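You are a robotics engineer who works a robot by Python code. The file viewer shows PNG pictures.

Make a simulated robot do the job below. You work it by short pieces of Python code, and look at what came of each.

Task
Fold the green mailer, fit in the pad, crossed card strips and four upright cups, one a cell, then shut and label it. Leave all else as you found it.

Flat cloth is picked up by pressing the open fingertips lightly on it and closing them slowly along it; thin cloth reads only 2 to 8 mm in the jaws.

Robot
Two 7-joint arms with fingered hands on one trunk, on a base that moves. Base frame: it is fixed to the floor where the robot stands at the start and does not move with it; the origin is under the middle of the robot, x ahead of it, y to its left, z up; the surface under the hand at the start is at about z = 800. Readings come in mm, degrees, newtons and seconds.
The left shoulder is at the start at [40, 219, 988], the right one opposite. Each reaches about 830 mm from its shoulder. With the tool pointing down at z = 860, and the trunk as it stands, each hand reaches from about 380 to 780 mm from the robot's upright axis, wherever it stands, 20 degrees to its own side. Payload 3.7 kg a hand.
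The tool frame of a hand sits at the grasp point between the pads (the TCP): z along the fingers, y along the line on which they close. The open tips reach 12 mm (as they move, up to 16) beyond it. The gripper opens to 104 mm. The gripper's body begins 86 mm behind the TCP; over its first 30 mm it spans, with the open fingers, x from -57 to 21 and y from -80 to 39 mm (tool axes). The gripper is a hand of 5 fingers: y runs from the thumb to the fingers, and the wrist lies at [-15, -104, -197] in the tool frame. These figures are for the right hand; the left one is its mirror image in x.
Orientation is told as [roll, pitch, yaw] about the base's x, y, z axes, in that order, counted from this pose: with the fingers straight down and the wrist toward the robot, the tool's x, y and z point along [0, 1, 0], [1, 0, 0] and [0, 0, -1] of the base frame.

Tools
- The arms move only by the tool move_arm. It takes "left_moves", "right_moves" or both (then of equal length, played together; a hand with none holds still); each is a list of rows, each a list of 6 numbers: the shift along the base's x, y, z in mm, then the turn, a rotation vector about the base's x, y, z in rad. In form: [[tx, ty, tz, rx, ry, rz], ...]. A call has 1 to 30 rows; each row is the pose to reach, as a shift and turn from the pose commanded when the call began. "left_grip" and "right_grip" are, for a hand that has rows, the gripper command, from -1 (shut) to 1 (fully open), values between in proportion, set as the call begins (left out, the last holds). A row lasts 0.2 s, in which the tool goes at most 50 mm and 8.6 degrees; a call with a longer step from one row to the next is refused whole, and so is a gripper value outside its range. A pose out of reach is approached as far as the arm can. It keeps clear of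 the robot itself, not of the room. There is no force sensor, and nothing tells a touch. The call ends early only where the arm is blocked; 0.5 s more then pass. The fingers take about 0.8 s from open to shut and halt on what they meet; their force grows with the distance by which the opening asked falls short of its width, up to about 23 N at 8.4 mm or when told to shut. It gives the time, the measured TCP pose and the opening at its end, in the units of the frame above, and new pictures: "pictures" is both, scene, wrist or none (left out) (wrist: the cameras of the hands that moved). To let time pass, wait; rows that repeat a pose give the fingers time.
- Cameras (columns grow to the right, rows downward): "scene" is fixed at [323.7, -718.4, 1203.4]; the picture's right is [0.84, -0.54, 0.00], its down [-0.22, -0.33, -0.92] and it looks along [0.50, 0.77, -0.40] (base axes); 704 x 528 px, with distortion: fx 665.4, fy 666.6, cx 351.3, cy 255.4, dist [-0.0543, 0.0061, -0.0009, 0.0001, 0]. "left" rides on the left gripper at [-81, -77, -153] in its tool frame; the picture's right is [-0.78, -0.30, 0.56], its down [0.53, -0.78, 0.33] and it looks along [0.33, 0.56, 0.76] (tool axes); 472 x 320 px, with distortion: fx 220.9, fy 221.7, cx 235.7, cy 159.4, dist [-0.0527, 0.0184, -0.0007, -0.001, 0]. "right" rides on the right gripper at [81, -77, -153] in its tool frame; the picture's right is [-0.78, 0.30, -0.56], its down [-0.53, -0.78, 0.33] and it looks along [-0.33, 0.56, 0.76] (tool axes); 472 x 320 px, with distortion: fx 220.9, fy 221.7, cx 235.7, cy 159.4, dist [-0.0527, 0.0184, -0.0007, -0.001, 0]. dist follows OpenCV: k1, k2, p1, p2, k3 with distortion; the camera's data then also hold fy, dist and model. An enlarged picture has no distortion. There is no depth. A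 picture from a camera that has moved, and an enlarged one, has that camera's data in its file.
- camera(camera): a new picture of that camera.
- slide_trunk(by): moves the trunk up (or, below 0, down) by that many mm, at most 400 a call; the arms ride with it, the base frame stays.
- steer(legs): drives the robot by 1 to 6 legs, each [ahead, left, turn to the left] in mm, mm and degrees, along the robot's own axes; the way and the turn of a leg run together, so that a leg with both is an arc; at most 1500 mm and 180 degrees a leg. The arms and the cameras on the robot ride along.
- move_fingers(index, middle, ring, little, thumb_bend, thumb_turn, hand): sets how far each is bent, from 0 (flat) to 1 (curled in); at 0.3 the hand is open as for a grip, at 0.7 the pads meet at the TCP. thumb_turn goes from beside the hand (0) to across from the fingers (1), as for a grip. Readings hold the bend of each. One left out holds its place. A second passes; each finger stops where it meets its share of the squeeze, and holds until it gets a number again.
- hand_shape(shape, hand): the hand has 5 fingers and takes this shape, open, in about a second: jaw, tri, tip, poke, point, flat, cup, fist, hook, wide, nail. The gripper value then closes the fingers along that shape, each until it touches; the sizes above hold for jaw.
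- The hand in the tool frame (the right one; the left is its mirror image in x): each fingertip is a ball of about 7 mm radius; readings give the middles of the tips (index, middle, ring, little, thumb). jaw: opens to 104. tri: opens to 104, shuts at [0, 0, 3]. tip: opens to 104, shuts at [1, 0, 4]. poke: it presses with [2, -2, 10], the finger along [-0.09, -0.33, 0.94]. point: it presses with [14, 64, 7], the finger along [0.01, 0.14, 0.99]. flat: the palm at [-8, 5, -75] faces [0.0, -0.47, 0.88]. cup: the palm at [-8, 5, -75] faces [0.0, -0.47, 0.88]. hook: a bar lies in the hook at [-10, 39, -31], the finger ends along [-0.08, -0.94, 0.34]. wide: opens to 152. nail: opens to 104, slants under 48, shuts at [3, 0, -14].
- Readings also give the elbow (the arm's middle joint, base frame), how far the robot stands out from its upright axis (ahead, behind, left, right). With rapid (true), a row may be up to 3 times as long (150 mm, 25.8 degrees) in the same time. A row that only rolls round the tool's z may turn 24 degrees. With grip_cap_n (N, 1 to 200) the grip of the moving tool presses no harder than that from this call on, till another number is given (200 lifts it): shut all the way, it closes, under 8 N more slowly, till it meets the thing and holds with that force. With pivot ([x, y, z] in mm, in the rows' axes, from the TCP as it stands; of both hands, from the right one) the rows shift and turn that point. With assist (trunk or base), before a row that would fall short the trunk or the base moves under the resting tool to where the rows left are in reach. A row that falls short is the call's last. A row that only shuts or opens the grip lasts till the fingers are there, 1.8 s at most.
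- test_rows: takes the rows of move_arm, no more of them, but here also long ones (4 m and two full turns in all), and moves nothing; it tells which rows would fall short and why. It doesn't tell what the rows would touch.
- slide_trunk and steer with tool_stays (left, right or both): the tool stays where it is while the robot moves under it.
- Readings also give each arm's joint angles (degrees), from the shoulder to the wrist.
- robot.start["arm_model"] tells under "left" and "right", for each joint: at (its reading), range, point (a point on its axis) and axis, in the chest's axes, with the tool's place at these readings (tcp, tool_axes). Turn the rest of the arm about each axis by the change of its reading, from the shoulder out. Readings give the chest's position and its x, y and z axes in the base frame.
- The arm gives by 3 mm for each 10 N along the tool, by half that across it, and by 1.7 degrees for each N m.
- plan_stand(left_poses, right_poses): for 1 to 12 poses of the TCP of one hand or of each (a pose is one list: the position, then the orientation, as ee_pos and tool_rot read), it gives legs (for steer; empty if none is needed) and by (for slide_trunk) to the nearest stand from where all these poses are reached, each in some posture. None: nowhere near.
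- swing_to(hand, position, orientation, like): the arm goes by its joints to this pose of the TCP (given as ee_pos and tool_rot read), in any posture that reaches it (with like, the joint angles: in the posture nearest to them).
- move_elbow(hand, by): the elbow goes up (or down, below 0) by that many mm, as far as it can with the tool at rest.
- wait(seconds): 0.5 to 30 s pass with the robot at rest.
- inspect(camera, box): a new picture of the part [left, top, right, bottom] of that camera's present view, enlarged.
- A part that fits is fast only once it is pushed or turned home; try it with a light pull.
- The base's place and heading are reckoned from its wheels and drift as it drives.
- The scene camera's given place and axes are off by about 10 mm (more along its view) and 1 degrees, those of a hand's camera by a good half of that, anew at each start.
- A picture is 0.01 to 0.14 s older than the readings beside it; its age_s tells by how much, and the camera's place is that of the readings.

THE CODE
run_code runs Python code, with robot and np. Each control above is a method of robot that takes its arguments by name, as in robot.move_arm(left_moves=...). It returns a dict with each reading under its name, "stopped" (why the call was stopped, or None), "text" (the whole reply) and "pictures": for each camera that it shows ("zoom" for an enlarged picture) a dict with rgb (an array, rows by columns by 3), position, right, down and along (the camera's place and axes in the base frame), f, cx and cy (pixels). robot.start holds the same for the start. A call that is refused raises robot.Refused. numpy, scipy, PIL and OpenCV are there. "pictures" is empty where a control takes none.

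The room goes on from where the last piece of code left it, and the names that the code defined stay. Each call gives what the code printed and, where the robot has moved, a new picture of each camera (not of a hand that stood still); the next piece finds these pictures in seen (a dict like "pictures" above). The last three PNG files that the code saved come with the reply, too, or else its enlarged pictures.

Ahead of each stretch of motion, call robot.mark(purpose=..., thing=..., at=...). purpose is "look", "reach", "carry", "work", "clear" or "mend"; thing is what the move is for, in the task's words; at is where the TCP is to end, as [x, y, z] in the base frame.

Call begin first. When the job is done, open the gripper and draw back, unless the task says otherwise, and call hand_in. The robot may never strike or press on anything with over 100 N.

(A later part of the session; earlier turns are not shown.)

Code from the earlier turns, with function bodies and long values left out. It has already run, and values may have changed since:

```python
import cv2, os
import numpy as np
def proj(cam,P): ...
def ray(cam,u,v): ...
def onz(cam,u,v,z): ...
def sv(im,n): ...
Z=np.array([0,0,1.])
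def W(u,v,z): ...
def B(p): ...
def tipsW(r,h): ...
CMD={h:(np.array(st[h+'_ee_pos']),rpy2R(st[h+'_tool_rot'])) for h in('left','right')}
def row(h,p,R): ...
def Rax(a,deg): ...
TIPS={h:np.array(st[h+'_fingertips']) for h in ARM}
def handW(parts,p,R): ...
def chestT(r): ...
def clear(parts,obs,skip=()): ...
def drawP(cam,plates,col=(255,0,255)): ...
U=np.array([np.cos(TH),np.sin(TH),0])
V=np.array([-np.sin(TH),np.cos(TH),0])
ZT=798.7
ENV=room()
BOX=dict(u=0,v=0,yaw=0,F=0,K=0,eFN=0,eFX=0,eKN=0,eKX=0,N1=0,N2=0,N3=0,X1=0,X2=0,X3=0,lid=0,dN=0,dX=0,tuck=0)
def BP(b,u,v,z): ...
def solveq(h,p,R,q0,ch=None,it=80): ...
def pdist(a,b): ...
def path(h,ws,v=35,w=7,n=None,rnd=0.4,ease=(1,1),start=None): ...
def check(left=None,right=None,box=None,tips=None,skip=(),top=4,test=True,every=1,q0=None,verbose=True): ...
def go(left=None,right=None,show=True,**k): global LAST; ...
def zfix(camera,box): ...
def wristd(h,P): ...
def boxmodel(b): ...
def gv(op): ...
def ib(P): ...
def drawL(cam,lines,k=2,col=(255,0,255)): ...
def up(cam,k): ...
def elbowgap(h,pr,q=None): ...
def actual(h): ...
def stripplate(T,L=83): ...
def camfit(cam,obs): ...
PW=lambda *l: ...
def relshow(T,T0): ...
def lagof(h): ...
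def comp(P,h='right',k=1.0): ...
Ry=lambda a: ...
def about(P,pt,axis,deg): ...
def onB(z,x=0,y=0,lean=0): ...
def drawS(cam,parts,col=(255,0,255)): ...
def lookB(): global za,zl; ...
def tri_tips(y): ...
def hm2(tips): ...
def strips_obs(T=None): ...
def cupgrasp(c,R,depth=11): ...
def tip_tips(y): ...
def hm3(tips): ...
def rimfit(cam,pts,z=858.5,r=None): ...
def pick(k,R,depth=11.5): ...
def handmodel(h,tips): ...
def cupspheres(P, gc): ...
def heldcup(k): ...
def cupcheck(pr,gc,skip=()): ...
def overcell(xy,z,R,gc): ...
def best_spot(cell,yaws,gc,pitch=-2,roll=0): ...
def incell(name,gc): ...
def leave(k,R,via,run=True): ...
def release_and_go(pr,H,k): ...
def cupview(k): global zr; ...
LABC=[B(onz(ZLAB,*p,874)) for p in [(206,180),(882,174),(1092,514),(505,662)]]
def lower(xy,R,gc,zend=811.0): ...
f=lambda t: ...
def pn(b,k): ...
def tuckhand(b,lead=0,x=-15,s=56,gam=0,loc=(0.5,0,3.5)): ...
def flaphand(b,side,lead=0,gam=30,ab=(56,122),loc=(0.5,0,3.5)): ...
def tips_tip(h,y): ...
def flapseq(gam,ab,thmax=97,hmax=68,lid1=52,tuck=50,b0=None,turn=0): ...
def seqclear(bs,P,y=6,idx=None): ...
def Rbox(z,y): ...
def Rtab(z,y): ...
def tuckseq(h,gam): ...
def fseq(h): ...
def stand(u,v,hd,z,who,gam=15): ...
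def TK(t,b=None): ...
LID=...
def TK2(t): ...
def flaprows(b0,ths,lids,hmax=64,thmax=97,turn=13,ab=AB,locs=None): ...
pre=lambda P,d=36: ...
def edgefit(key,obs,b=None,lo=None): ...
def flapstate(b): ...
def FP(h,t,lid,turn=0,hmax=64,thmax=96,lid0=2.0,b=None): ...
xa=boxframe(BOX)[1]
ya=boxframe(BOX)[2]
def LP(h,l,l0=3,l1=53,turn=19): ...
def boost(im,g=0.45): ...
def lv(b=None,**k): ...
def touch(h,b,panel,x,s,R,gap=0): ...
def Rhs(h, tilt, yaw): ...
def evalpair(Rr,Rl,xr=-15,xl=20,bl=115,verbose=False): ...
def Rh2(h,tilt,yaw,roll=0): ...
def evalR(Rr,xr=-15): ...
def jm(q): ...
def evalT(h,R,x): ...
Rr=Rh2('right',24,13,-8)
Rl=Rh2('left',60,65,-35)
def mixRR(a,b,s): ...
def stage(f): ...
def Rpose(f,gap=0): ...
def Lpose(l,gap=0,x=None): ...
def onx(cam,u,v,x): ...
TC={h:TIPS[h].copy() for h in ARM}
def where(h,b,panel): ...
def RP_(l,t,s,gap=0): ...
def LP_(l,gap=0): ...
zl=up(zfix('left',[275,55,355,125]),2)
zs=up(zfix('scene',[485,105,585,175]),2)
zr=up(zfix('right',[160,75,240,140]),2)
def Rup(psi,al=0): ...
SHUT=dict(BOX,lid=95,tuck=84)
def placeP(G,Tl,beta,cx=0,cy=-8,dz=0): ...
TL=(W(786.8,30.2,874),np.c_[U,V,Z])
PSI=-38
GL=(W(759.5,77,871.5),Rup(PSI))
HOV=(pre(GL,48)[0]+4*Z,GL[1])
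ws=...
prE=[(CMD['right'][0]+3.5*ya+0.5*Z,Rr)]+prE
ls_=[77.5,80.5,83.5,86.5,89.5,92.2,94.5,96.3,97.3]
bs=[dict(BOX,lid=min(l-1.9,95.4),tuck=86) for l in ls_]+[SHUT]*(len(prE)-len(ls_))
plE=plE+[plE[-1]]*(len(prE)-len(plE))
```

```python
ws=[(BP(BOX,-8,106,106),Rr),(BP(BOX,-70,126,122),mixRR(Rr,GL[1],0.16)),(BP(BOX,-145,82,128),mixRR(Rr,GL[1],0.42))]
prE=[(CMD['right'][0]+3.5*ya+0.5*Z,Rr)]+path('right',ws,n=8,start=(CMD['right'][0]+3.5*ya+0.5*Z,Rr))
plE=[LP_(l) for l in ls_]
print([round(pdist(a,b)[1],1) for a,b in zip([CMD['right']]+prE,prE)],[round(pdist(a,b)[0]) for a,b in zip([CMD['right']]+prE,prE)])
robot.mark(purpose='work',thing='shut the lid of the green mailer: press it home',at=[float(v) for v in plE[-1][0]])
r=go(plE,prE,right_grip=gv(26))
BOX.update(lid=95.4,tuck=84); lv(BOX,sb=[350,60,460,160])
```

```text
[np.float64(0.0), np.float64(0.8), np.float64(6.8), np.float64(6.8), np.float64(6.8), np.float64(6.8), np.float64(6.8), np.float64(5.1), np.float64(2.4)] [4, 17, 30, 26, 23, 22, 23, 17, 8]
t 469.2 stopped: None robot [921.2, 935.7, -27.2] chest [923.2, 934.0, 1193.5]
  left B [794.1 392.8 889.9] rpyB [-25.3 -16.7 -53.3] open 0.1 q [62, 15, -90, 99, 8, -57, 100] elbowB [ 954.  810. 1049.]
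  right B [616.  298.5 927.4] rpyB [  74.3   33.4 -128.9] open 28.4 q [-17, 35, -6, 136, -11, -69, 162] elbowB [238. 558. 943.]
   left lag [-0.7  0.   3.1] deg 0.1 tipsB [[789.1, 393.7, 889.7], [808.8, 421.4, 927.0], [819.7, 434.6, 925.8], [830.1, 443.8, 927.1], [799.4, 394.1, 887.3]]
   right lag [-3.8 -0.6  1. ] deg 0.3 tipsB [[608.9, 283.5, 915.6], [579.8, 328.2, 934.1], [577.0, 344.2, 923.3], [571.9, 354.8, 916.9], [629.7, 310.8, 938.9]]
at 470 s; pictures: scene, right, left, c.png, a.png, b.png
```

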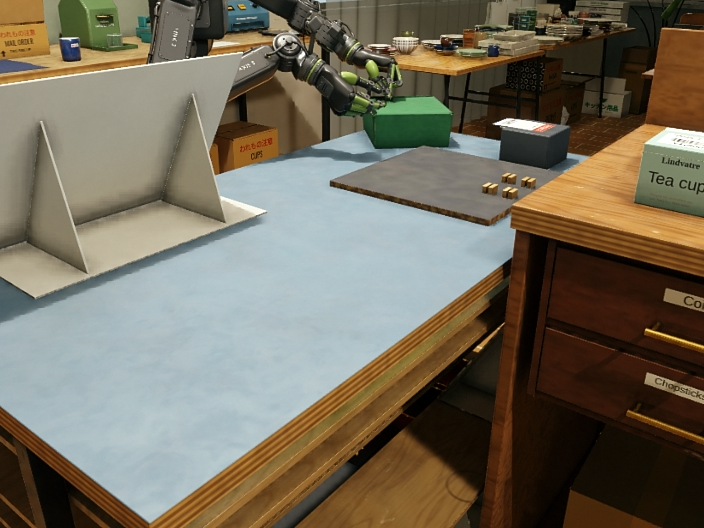

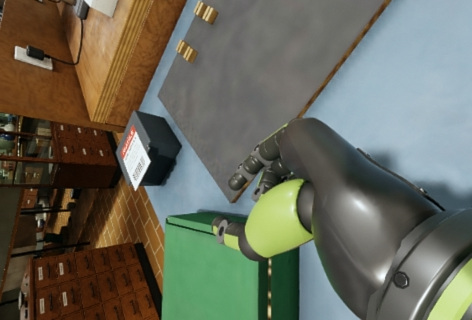

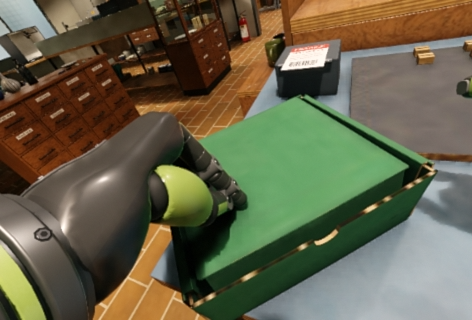

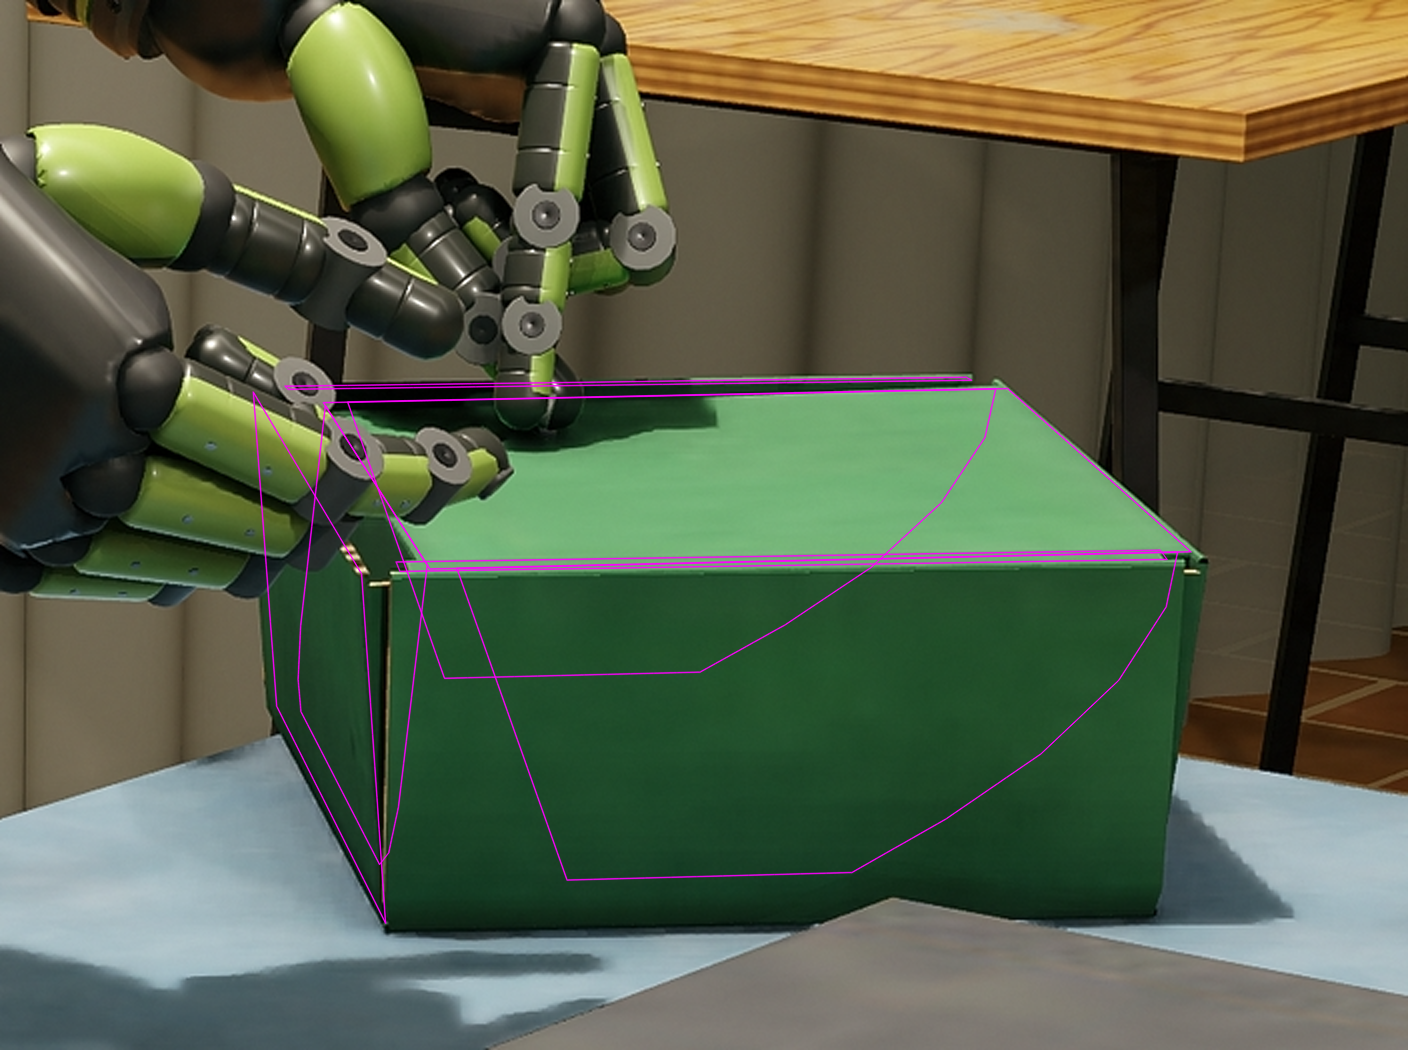

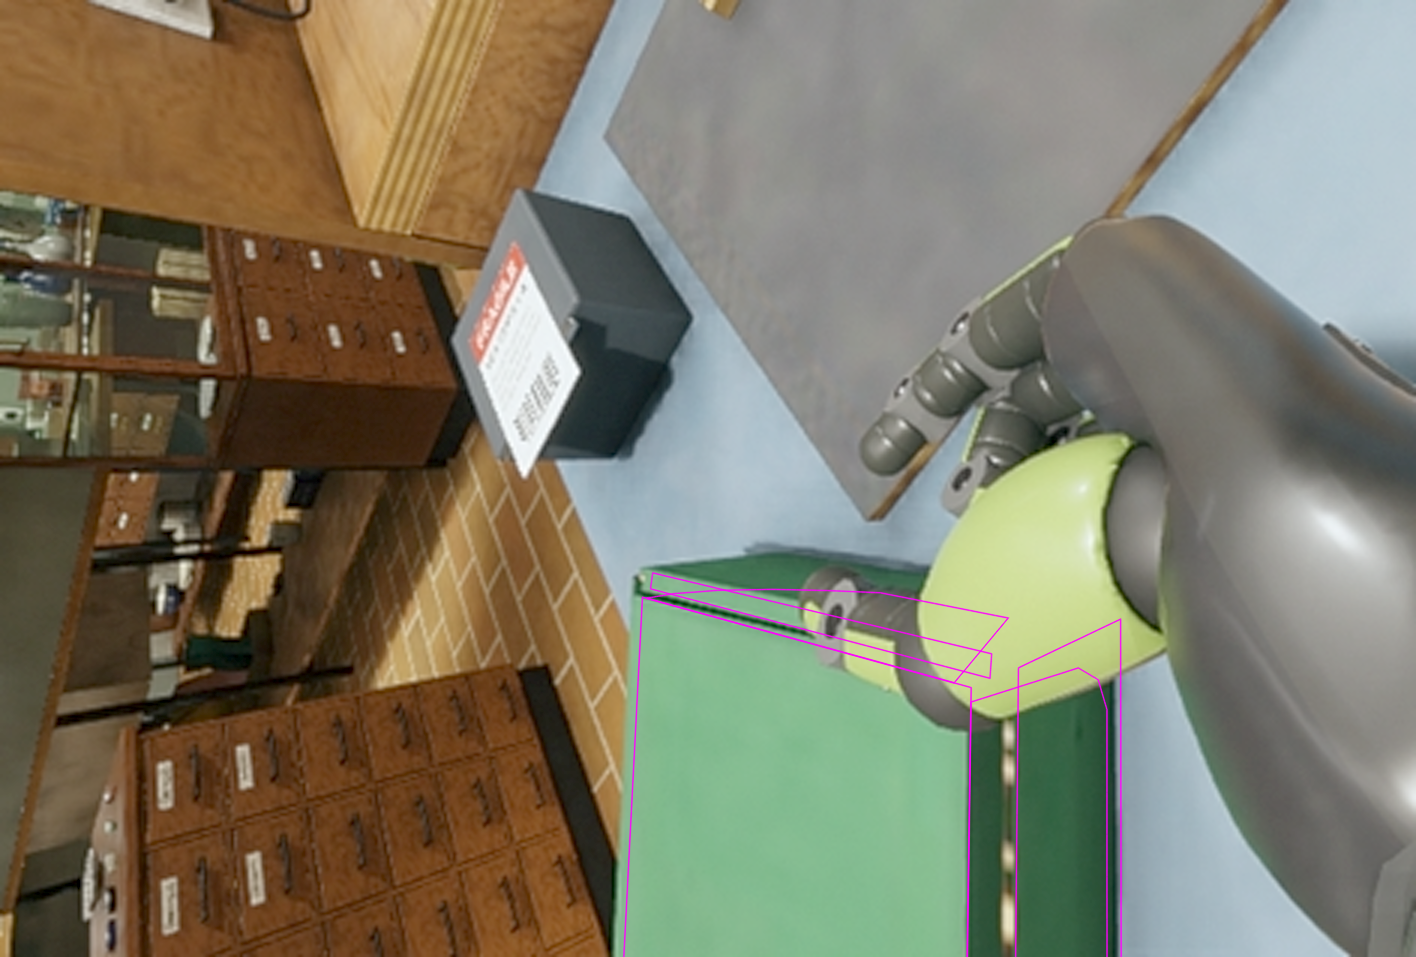

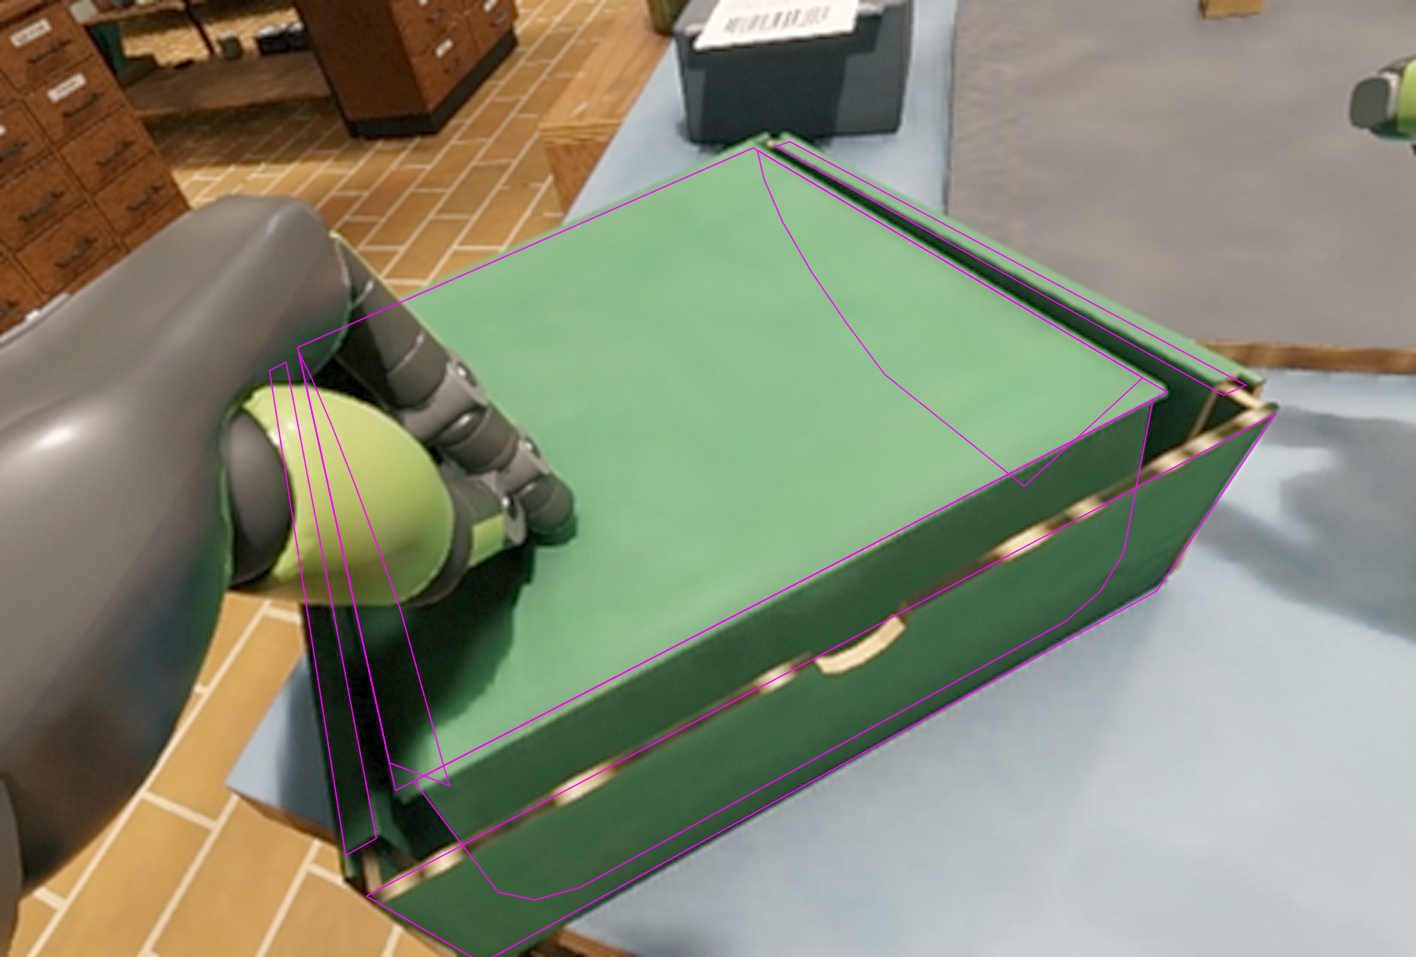

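```python
ws=[(BP(BOX,-190,10,118),mixRR(Rr,GL[1],0.75)),(BP(BOX,-204,-65,90),GL[1]),HOV]
prF=path('right',ws,v=36,w=7.5)
p0=CMD['left'][0]; plF=[(p0+z*Z,Rl) for z in (2,5,9,13,15)]
print([ib(p[0]).round().tolist() for p in prF])
_=check(plF+[plF[-1]]*(len(prF)-5),prF,BOX,top=6,skip=[(k,'lid') for k in('index_tip','thumb_tip','thumb','index')],test=False)
print(elbowgap('right',prF))
t=robot.test_rows(right_moves=[row('right',*x) for x in prF])['text']; print(t.split('\n')[0])
if 'every row' in t:
    robot.mark(purpose='reach',thing='label',at=[float(v) for v in prF[-1][0]])
    r=go(plF,prF)
    zS=up(zfix('scene',[350,60,460,160]),2); sv(drawP(zS,LID(BOX))['rgb'],'c.png')
    zL=up(zfix('left',[112,60,472,320]),3); sv(drawP(zL,LID(BOX))['rgb'],'b.png')
    zR=up(zfix('right',[120,60,330,300]),3)
    LQ=np.array([W(*c) for c in LABC+[LABC[0]]]); sv(drawL(zR,[LQ])['rgb'],'a.png')
```

```text
[[-150.0, 74.0, 127.0], [-160.0, 58.0, 125.0], [-170.0, 43.0, 122.0], [-179.0, 26.0, 120.0], [-187.0, 9.0, 116.0], [-193.0, -10.0, 110.0], [-198.0, -32.0, 102.0], [-202.0, -57.0, 94.0], [-203.0, -91.0, 85.0], [-202.0, -116.0, 80.0], [-202.0, -128.0, 77.0]]
11 rows; closest: [(20.7, 'r:palm', 'tray', 10), (21.0, 'r:index', 'tray', 10), (21.2, 'r:middle', 'tray', 10), (21.8, 'l:little', 'X2', 0), (22.8, 'l:ring', 'lid', 0), (23.2, 'r:ring', 'tray', 10)]
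  arm: [(133.1, 'l:cam', 'r:fore', 0), (133.2, 'l:cam', 'r:wrist', 0), (200.3, 'l:index_tip', 'r:palm', 7)]
   left q [63, 16, -89, 100, 10, -58, 99] elbow [ 958.  807. 1054.]
   right q [21, 26, 0, 81, 36, -51, 166] elbow [393. 465. 933.]
[(129, 935), (125, 934), (122, 932), (119, 930), (118, 928), (121, 925), (128, 921), (137, 920), (152, 924), (166, 929), (174, 933)]
every row is in reach
t 475.7 stopped: None robot [921.2, 935.7, -27.2] chest [924.5, 934.4, 1193.8]
  left B [797.1 393.3 902.9] rpyB [-25.4 -16.6 -53.3] open 0.1 q [63, 16, -89, 101, 9, -59, 99] elbowB [ 959.  808. 1056.]
  right B [720.1 105.5 873.2] rpyB [-60.2  89.8  81.5] open 28.4 q [22, 14, 15, 81, 30, -58, 152] elbowB [445. 496. 921.]
   left lag [2.3 0.5 1.1] deg 0.2 tipsB [[792.5, 393.4, 900.6], [812.0, 421.6, 939.3], [822.8, 435.1, 938.8], [833.2, 444.3, 940.0], [803.0, 395.8, 899.0]]
   right lag [-1.6 -1.1 -2.3] deg 0.4 tipsB [[723.1, 103.0, 853.3], [688.2, 140.2, 877.3], [693.1, 158.9, 880.4], [693.4, 172.2, 881.1], [722.1, 103.3, 894.7]]
Traceback (most recent call last):
  File "code384", line 14, in <module>
    LQ=np.array([W(*c) for c in LABC+[LABC[0]]]); sv(drawL(zR,[LQ])['rgb'],'a.png')
                                                     ~~~~~~~~~~~~~~^^^^^^^
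IndexError: only integers, slices (`:`), ellipsis (`...`), numpy.newaxis (`None`) and integer or boolean arrays are valid indices
at 479 s; pictures: scene, right, left, c.png, b.png
```

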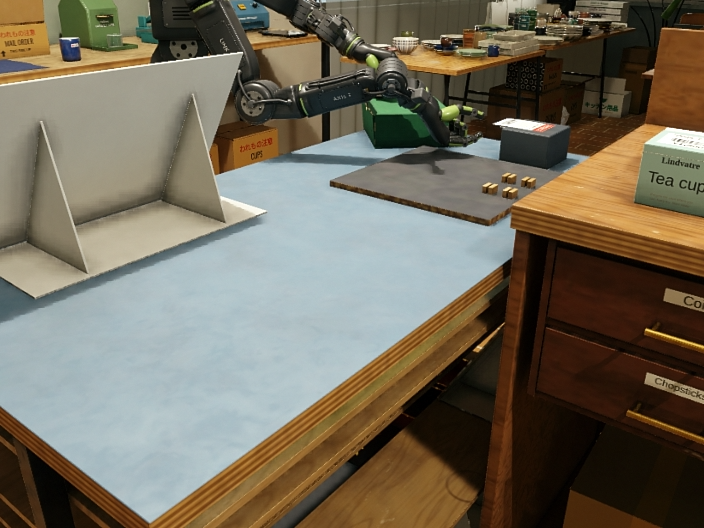

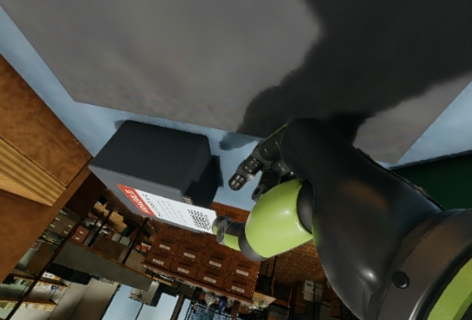

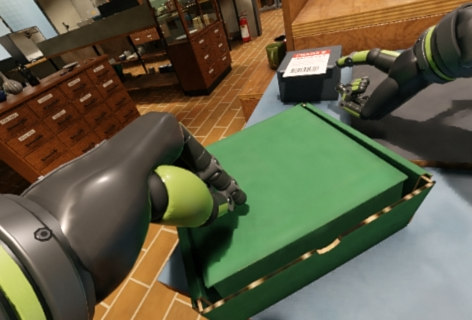

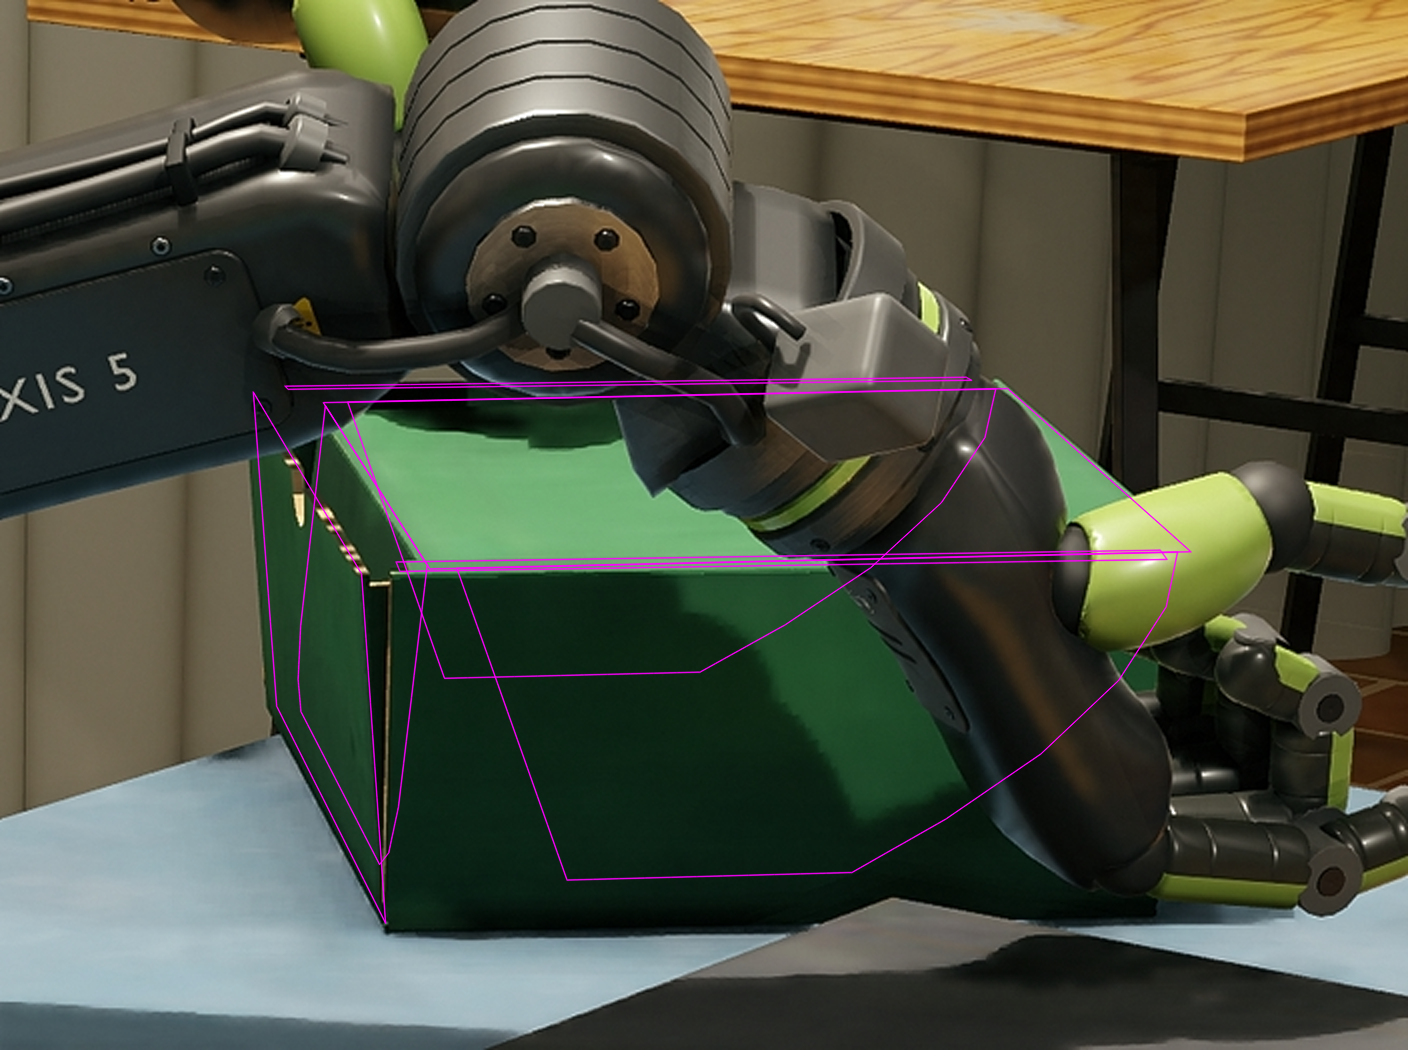

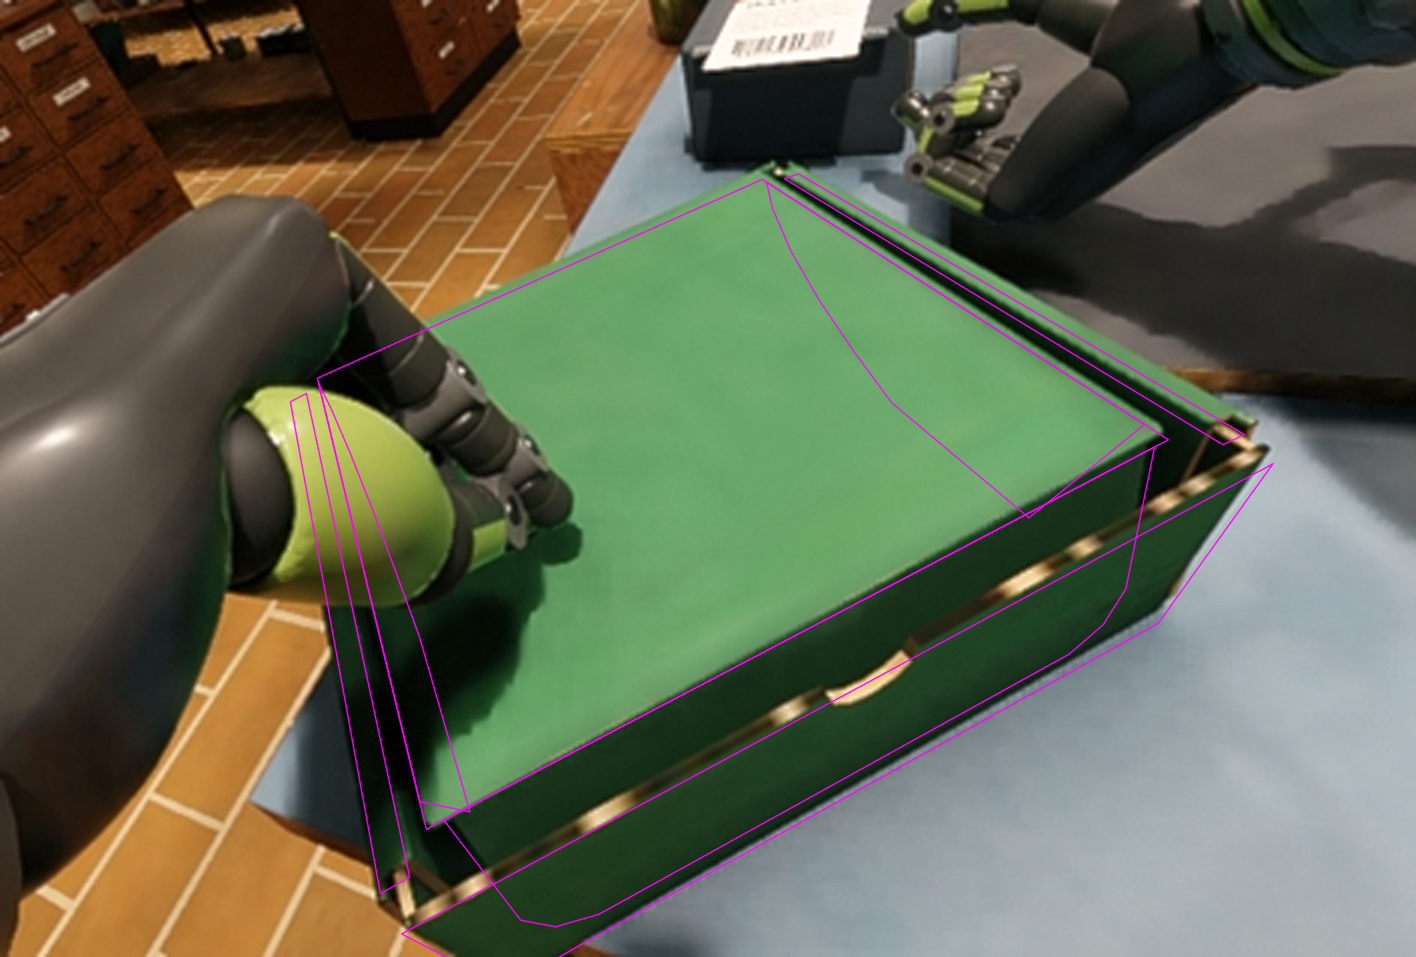

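```python
zR=up(zfix('right',[95,130,295,280]),2)
im=zR['rgb'].copy()
def mark(im,cam,P,col=(255,0,255),r=6):
    for p in np.atleast_2d(P):
        u,v=proj(cam,p[None])[0]; cv2.circle(im,(int(round(u)),int(round(v))),r,col,1,cv2.LINE_AA)
LQ=np.array([W(*c) for c in LABC])
mark(im,zR,LQ); mark(im,zR,tipsW(LAST,'right')[[0,4]],(0,255,255),10); sv(im,'a.png')
zS=up(zfix('scene',[455,95,565,165]),2); im=zS['rgb'].copy(); mark(im,zS,LQ); mark(im,zS,tipsW(LAST,'right')[[0,4]],(0,255,255),10); sv(im,'b.png')
print(TIPS['right'], zR['rgb'].shape)
```

```text
[[  0.1  19.9   4. ]
 [ -7.5  -4.  -46.5]
 [-25.2  -7.  -54.3]
 [-35.8  -7.7 -62.3]
 [  0.4 -21.5   2.9]] (638, 944, 3)
at 481 s; pictures: a.png, b.png
```

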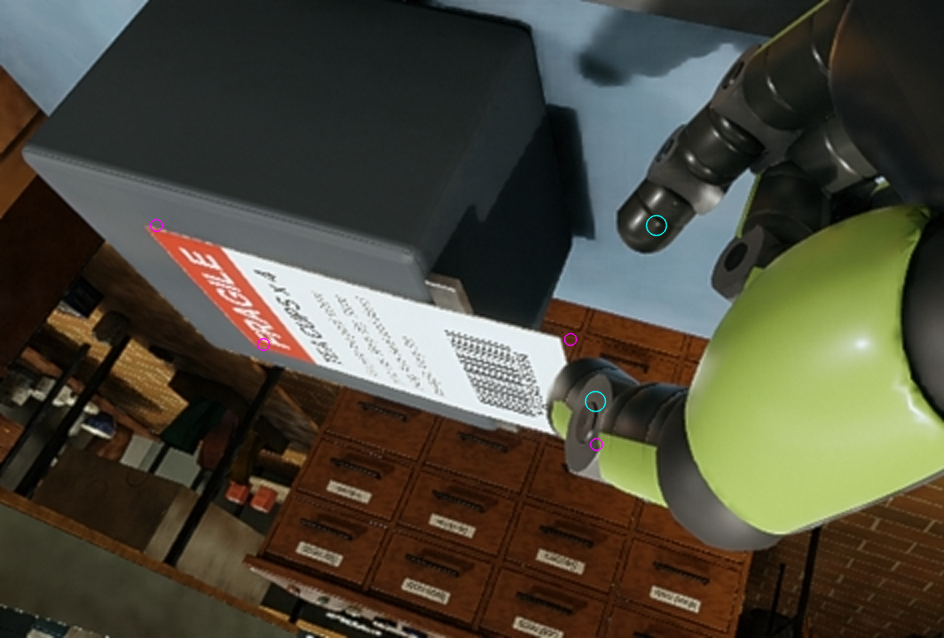

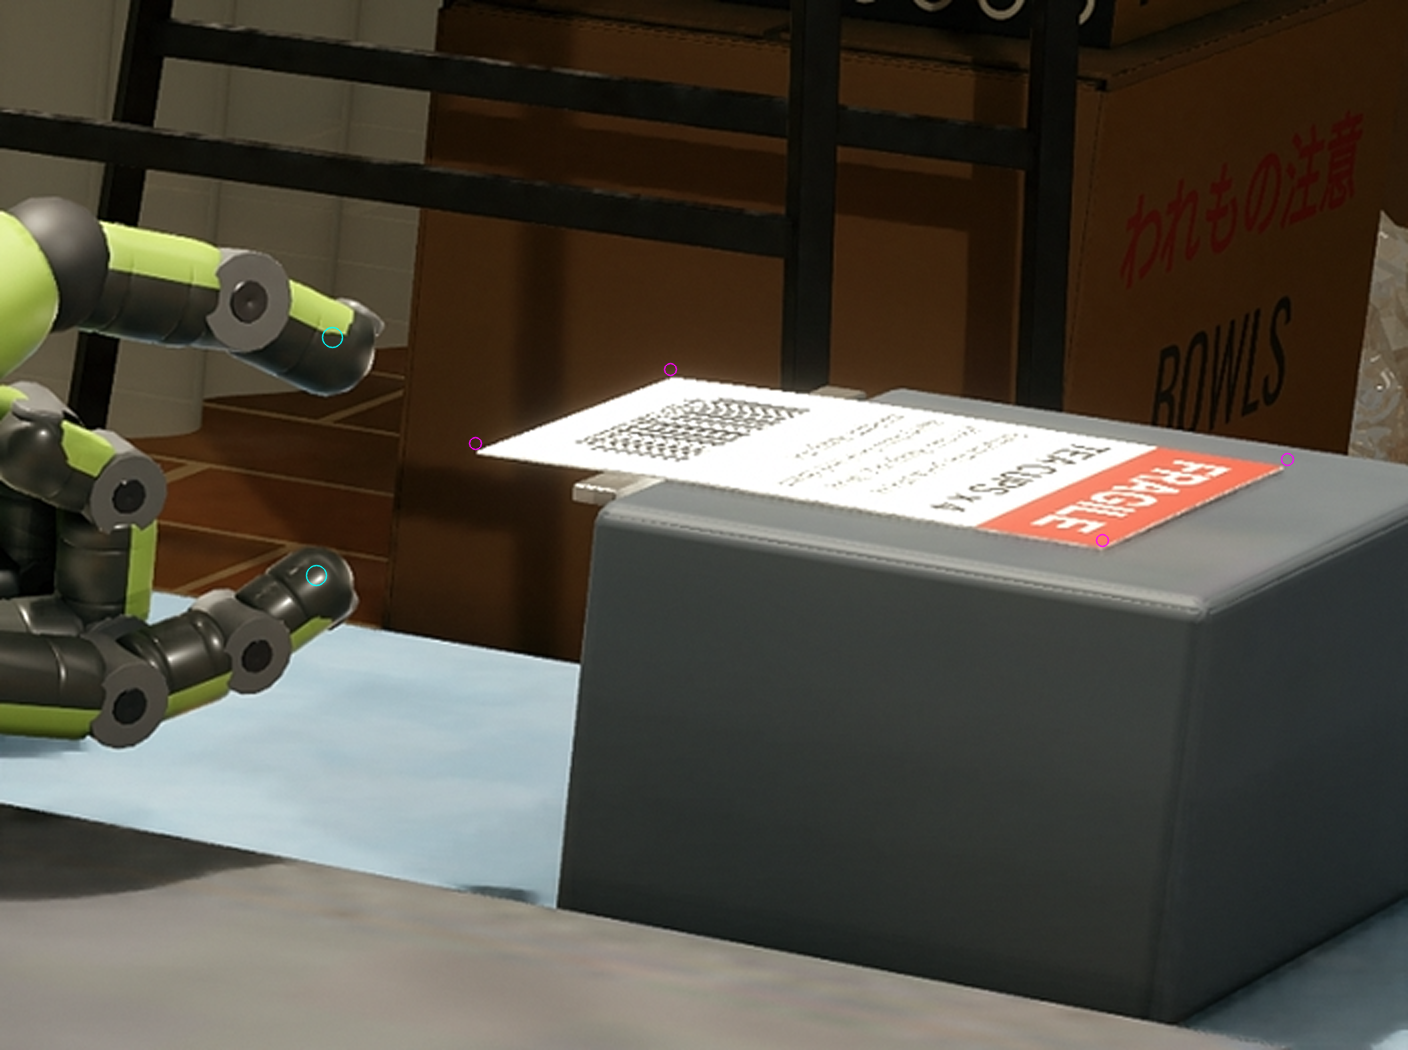

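```python
def tri(obs):
    A=np.zeros((3,3)); b=np.zeros(3)
    for cam,uv in obs:
        d=ray(cam,*uv); d=d/np.linalg.norm(d); M=np.eye(3)-np.outer(d,d); A+=M; b+=M@cam['position']
    p=np.linalg.solve(A,b); return B(p).round(1),[np.round(proj(c,p[None])[0]-uv,1).tolist() for c,uv in obs]
print('near',tri([(zR,(560,337)),(zS,(476,454))])); print('far',tri([(zR,(147,228)),(zS,(1100,549))])); print('far2',tri([(zR,(256,343)),(zS,(1285,467))]))
for z in (874,873,872,871): print(z,[B(onz(zR,*uv,z)).round(1).tolist() for uv in((560,337),(147,228),(456,279))],[B(onz(zS,*uv,z)).round(1).tolist() for uv in((476,454),(1100,549),(572,486))])
```

```text
near (array([746.4,  85.8, 873.7]), [[2.3, -4.5], [2.1, -5.7]])
far (array([747.1, -26.9, 874.3]), [[3.3, -5.6], [2.6, -8.8]])
far2 (array([822.3, -28.4, 874.1]), [[1.3, -2.7], [0.9, -4.7]])
874 [[748.8, 85.1, 874.0], [752.4, -31.1, 874.0], [731.7, 62.4, 874.0]] [[740.4, 83.4, 874.0], [741.6, -28.6, 874.0], [728.6, 59.7, 874.0]]
873 [[751.4, 84.4, 873.0], [755.1, -33.3, 873.0], [734.1, 61.4, 873.0]] [[744.5, 85.3, 873.0], [745.7, -27.1, 873.0], [732.7, 61.6, 873.0]]
872 [[754.1, 83.7, 872.0], [757.8, -35.6, 872.0], [736.5, 60.4, 872.0]] [[748.6, 87.2, 872.0], [749.8, -25.5, 872.0], [736.8, 63.4, 872.0]]
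871 [[756.7, 83.0, 871.0], [760.4, -37.8, 871.0], [738.9, 59.4, 871.0]] [[752.7, 89.2, 871.0], [753.9, -23.9, 871.0], [740.8, 65.3, 871.0]]
at 481 s; pictures: none, as the robot has not moved
```

```python
GL=(W(758.5,77.2,872.6),Rup(PSI)); Gc_=comp(GL,'right',0.7)
prG=path('right',[Gc_],n=4)
_=check(None,prG,BOX,top=5,test=False)
robot.mark(purpose='reach',thing='label',at=[float(v) for v in GL[0]])
r=go(None,prG)
e=B(actual('right')[0])-B(GL[0]); print(e)
if np.abs(e).max()<2.5:
    r=go(None,[CMD['right']],right_grip=-1,grip_cap_n=8)
zR=up(zfix('right',[115,150,315,300]),2); sv(zR['rgb'],'a.png')
zS=up(zfix('scene',[465,95,575,165]),2); sv(zS['rgb'],'b.png'); print(TIPS['right'])
```

```text
4 rows; closest: [(4.4, 'r:index_tip', 'lbox', 3), (5.7, 'r:middle', 'label', 3), (6.4, 'r:index', 'lbox', 3), (11.1, 'r:index_tip', 'label', 1), (13.2, 'r:thumb_tip', 'label', 3)]
  arm: [(166.2, 'l:cam', 'r:fore', 3), (173.7, 'l:cam', 'r:upper', 3)]
   right q [31, 13, 13, 68, 28, -53, 150] elbow [476. 468. 941.]
t 483.0 stopped: None robot [921.2, 935.7, -27.2] chest [924.8, 934.3, 1193.8]
  right B [759.3  78.2 873.8] rpyB [-80.9  89.8  61.3] open 28.4 q [31, 13, 13, 69, 28, -54, 150] elbowB [475. 470. 942.]
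   right lag [-0.4  0.2 -0.4] deg 0.3 tipsB [[762.4, 75.7, 853.9], [727.1, 112.6, 877.9], [731.8, 131.4, 880.9], [732.0, 144.6, 881.7], [761.3, 76.0, 895.3]]
[0.77695412 0.97471637 1.2       ]
t 484.8 stopped: None robot [921.2, 935.7, -27.2] chest [925.0, 934.3, 1193.8]
  right B [759.6  78.6 874.6] rpyB [-84.3  89.8  58.1] open 0.6 q [31, 13, 13, 69, 28, -54, 150] elbowB [475. 470. 942.]
   right lag [-0.   0.6  0.4] deg 0.4 tipsB [[762.2, 74.7, 868.9], [727.1, 113.5, 878.9], [731.0, 132.3, 881.4], [732.1, 144.9, 882.4], [760.9, 77.5, 881.8]]
[[  1.5   5.7   4.4]
 [ -7.8  -4.3 -47.1]
 [-25.1  -6.7 -55.5]
 [-35.8  -7.7 -62.3]
 [  0.1  -7.2   1.7]]
at 486 s; pictures: scene, right, a.png, b.png
```

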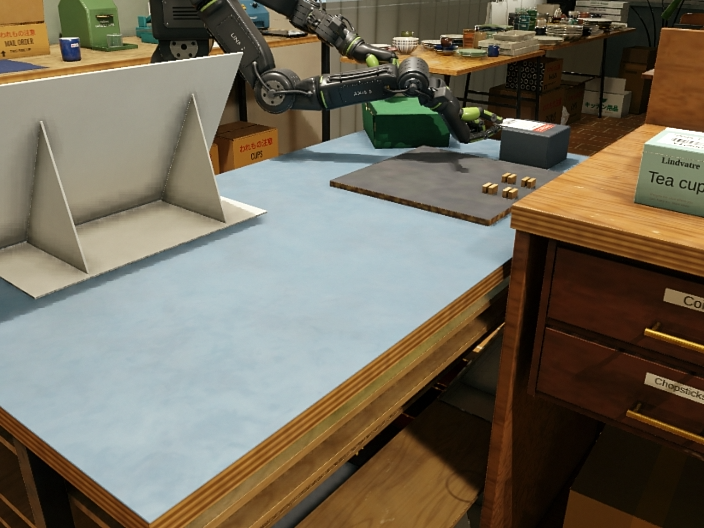

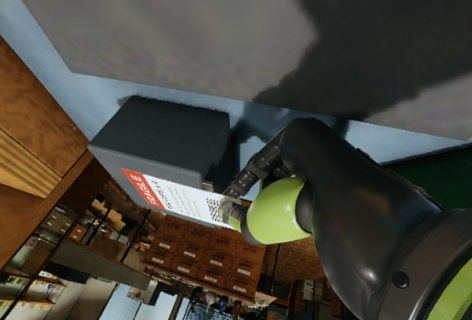

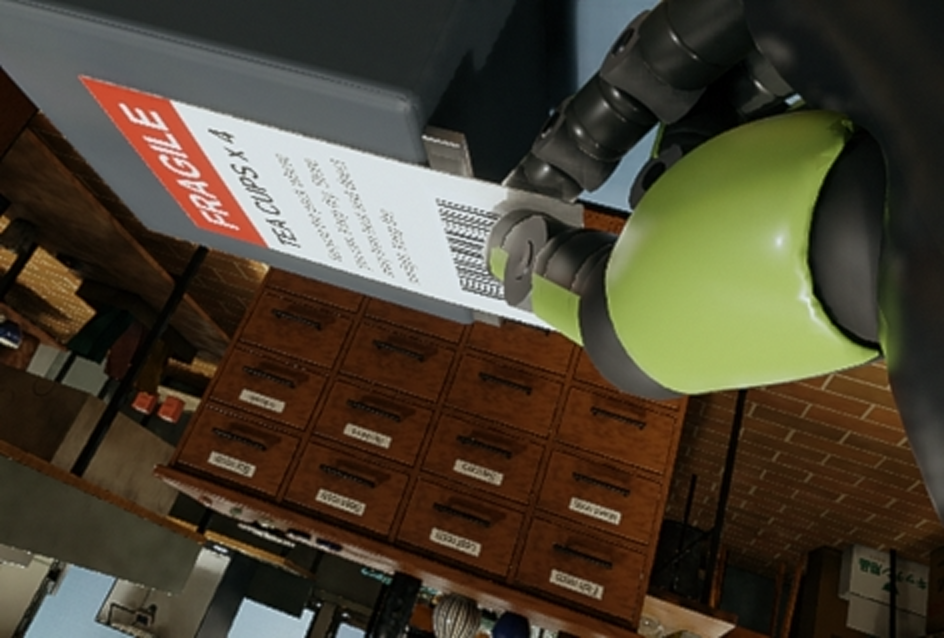

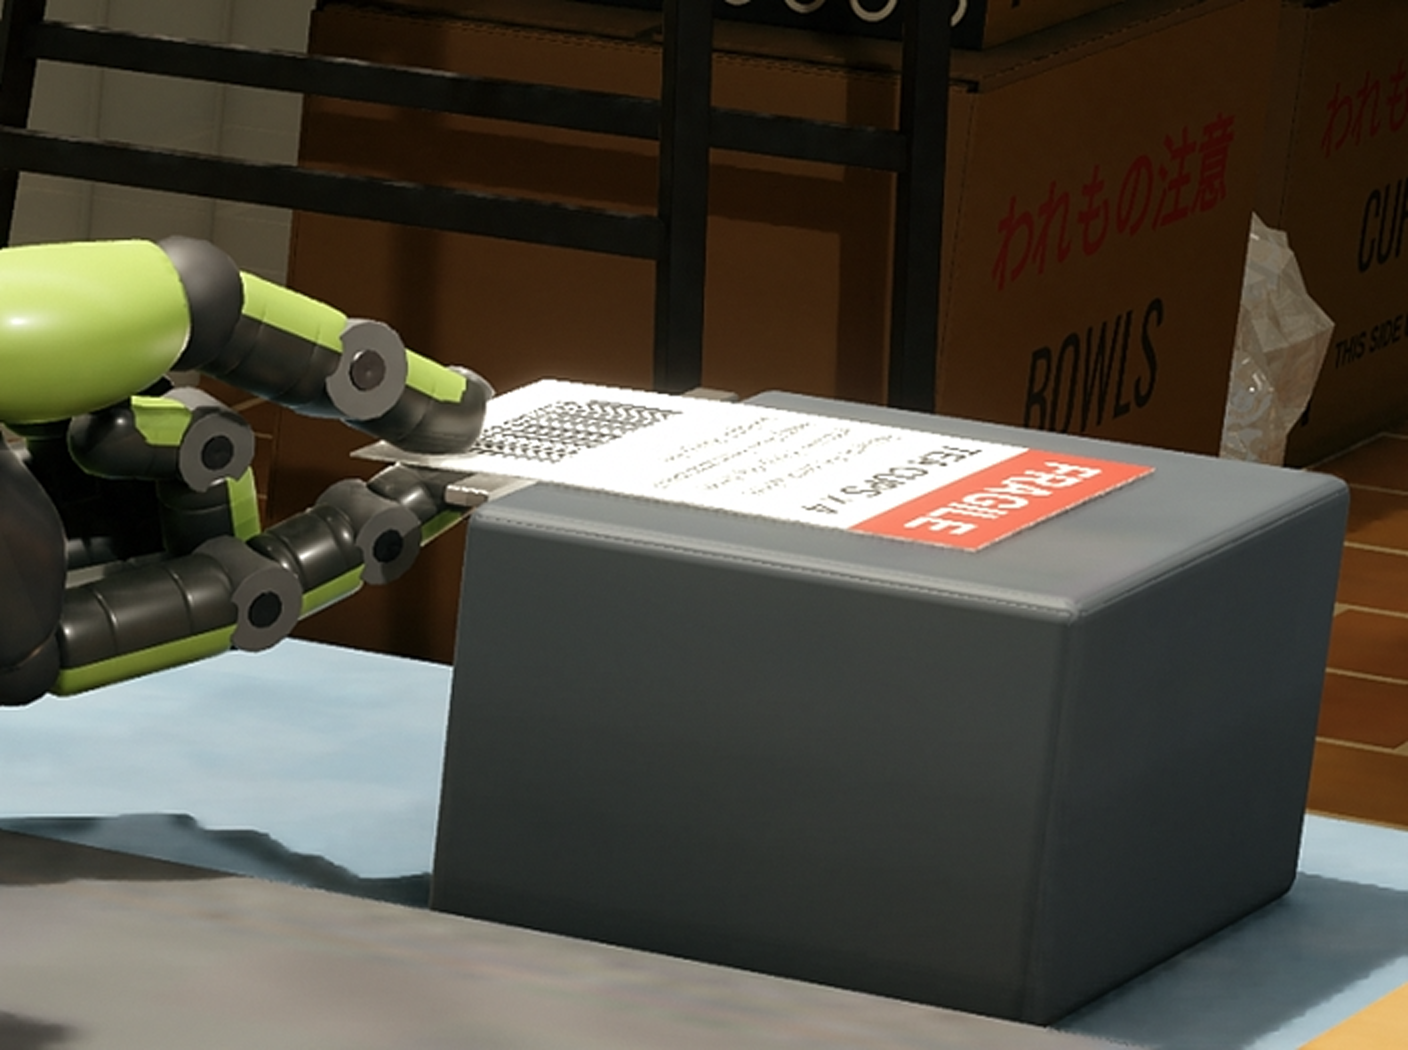

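```python
G_act=actual('right'); p0,R0=CMD['right']
prH=[(p0+a*V+b*Z,R0) for a,b in((2,1.5),(6,6),(12,14),(19,25),(24,33))]
robot.mark(purpose='carry',thing='label',at=[float(v) for v in prH[-1][0]])
r=go(None,prH)
zR=up(zfix('right',[95,130,315,300]),2); sv(zR['rgb'],'a.png')
zS=up(zfix('scene',[455,85,575,170]),2); sv(zS['rgb'],'b.png'); print(TIPS['right'])
```

```text
t 487.8 stopped: None robot [921.1, 935.7, -27.2] chest [924.7, 934.5, 1193.8]
  right B [760.4 101.7 905.3] rpyB [-67.6  89.7  74.8] open 0.8 q [28, 12, 13, 79, 25, -61, 155] elbowB [480. 483. 933.]
   right lag [ 0.8 -0.3 -1.9] deg 0.5 tipsB [[761.4, 98.7, 901.0], [719.7, 143.4, 907.6], [724.9, 161.2, 911.0], [726.7, 174.4, 910.4], [761.7, 100.5, 912.5]]
[[  1.8   4.3   2.6]
 [ -8.2  -2.1 -57.7]
 [-25.5  -5.4 -64.5]
 [-37.1  -4.8 -71.1]
 [  0.1  -7.2   1.7]]
at 489 s; pictures: scene, right, a.png, b.png
```

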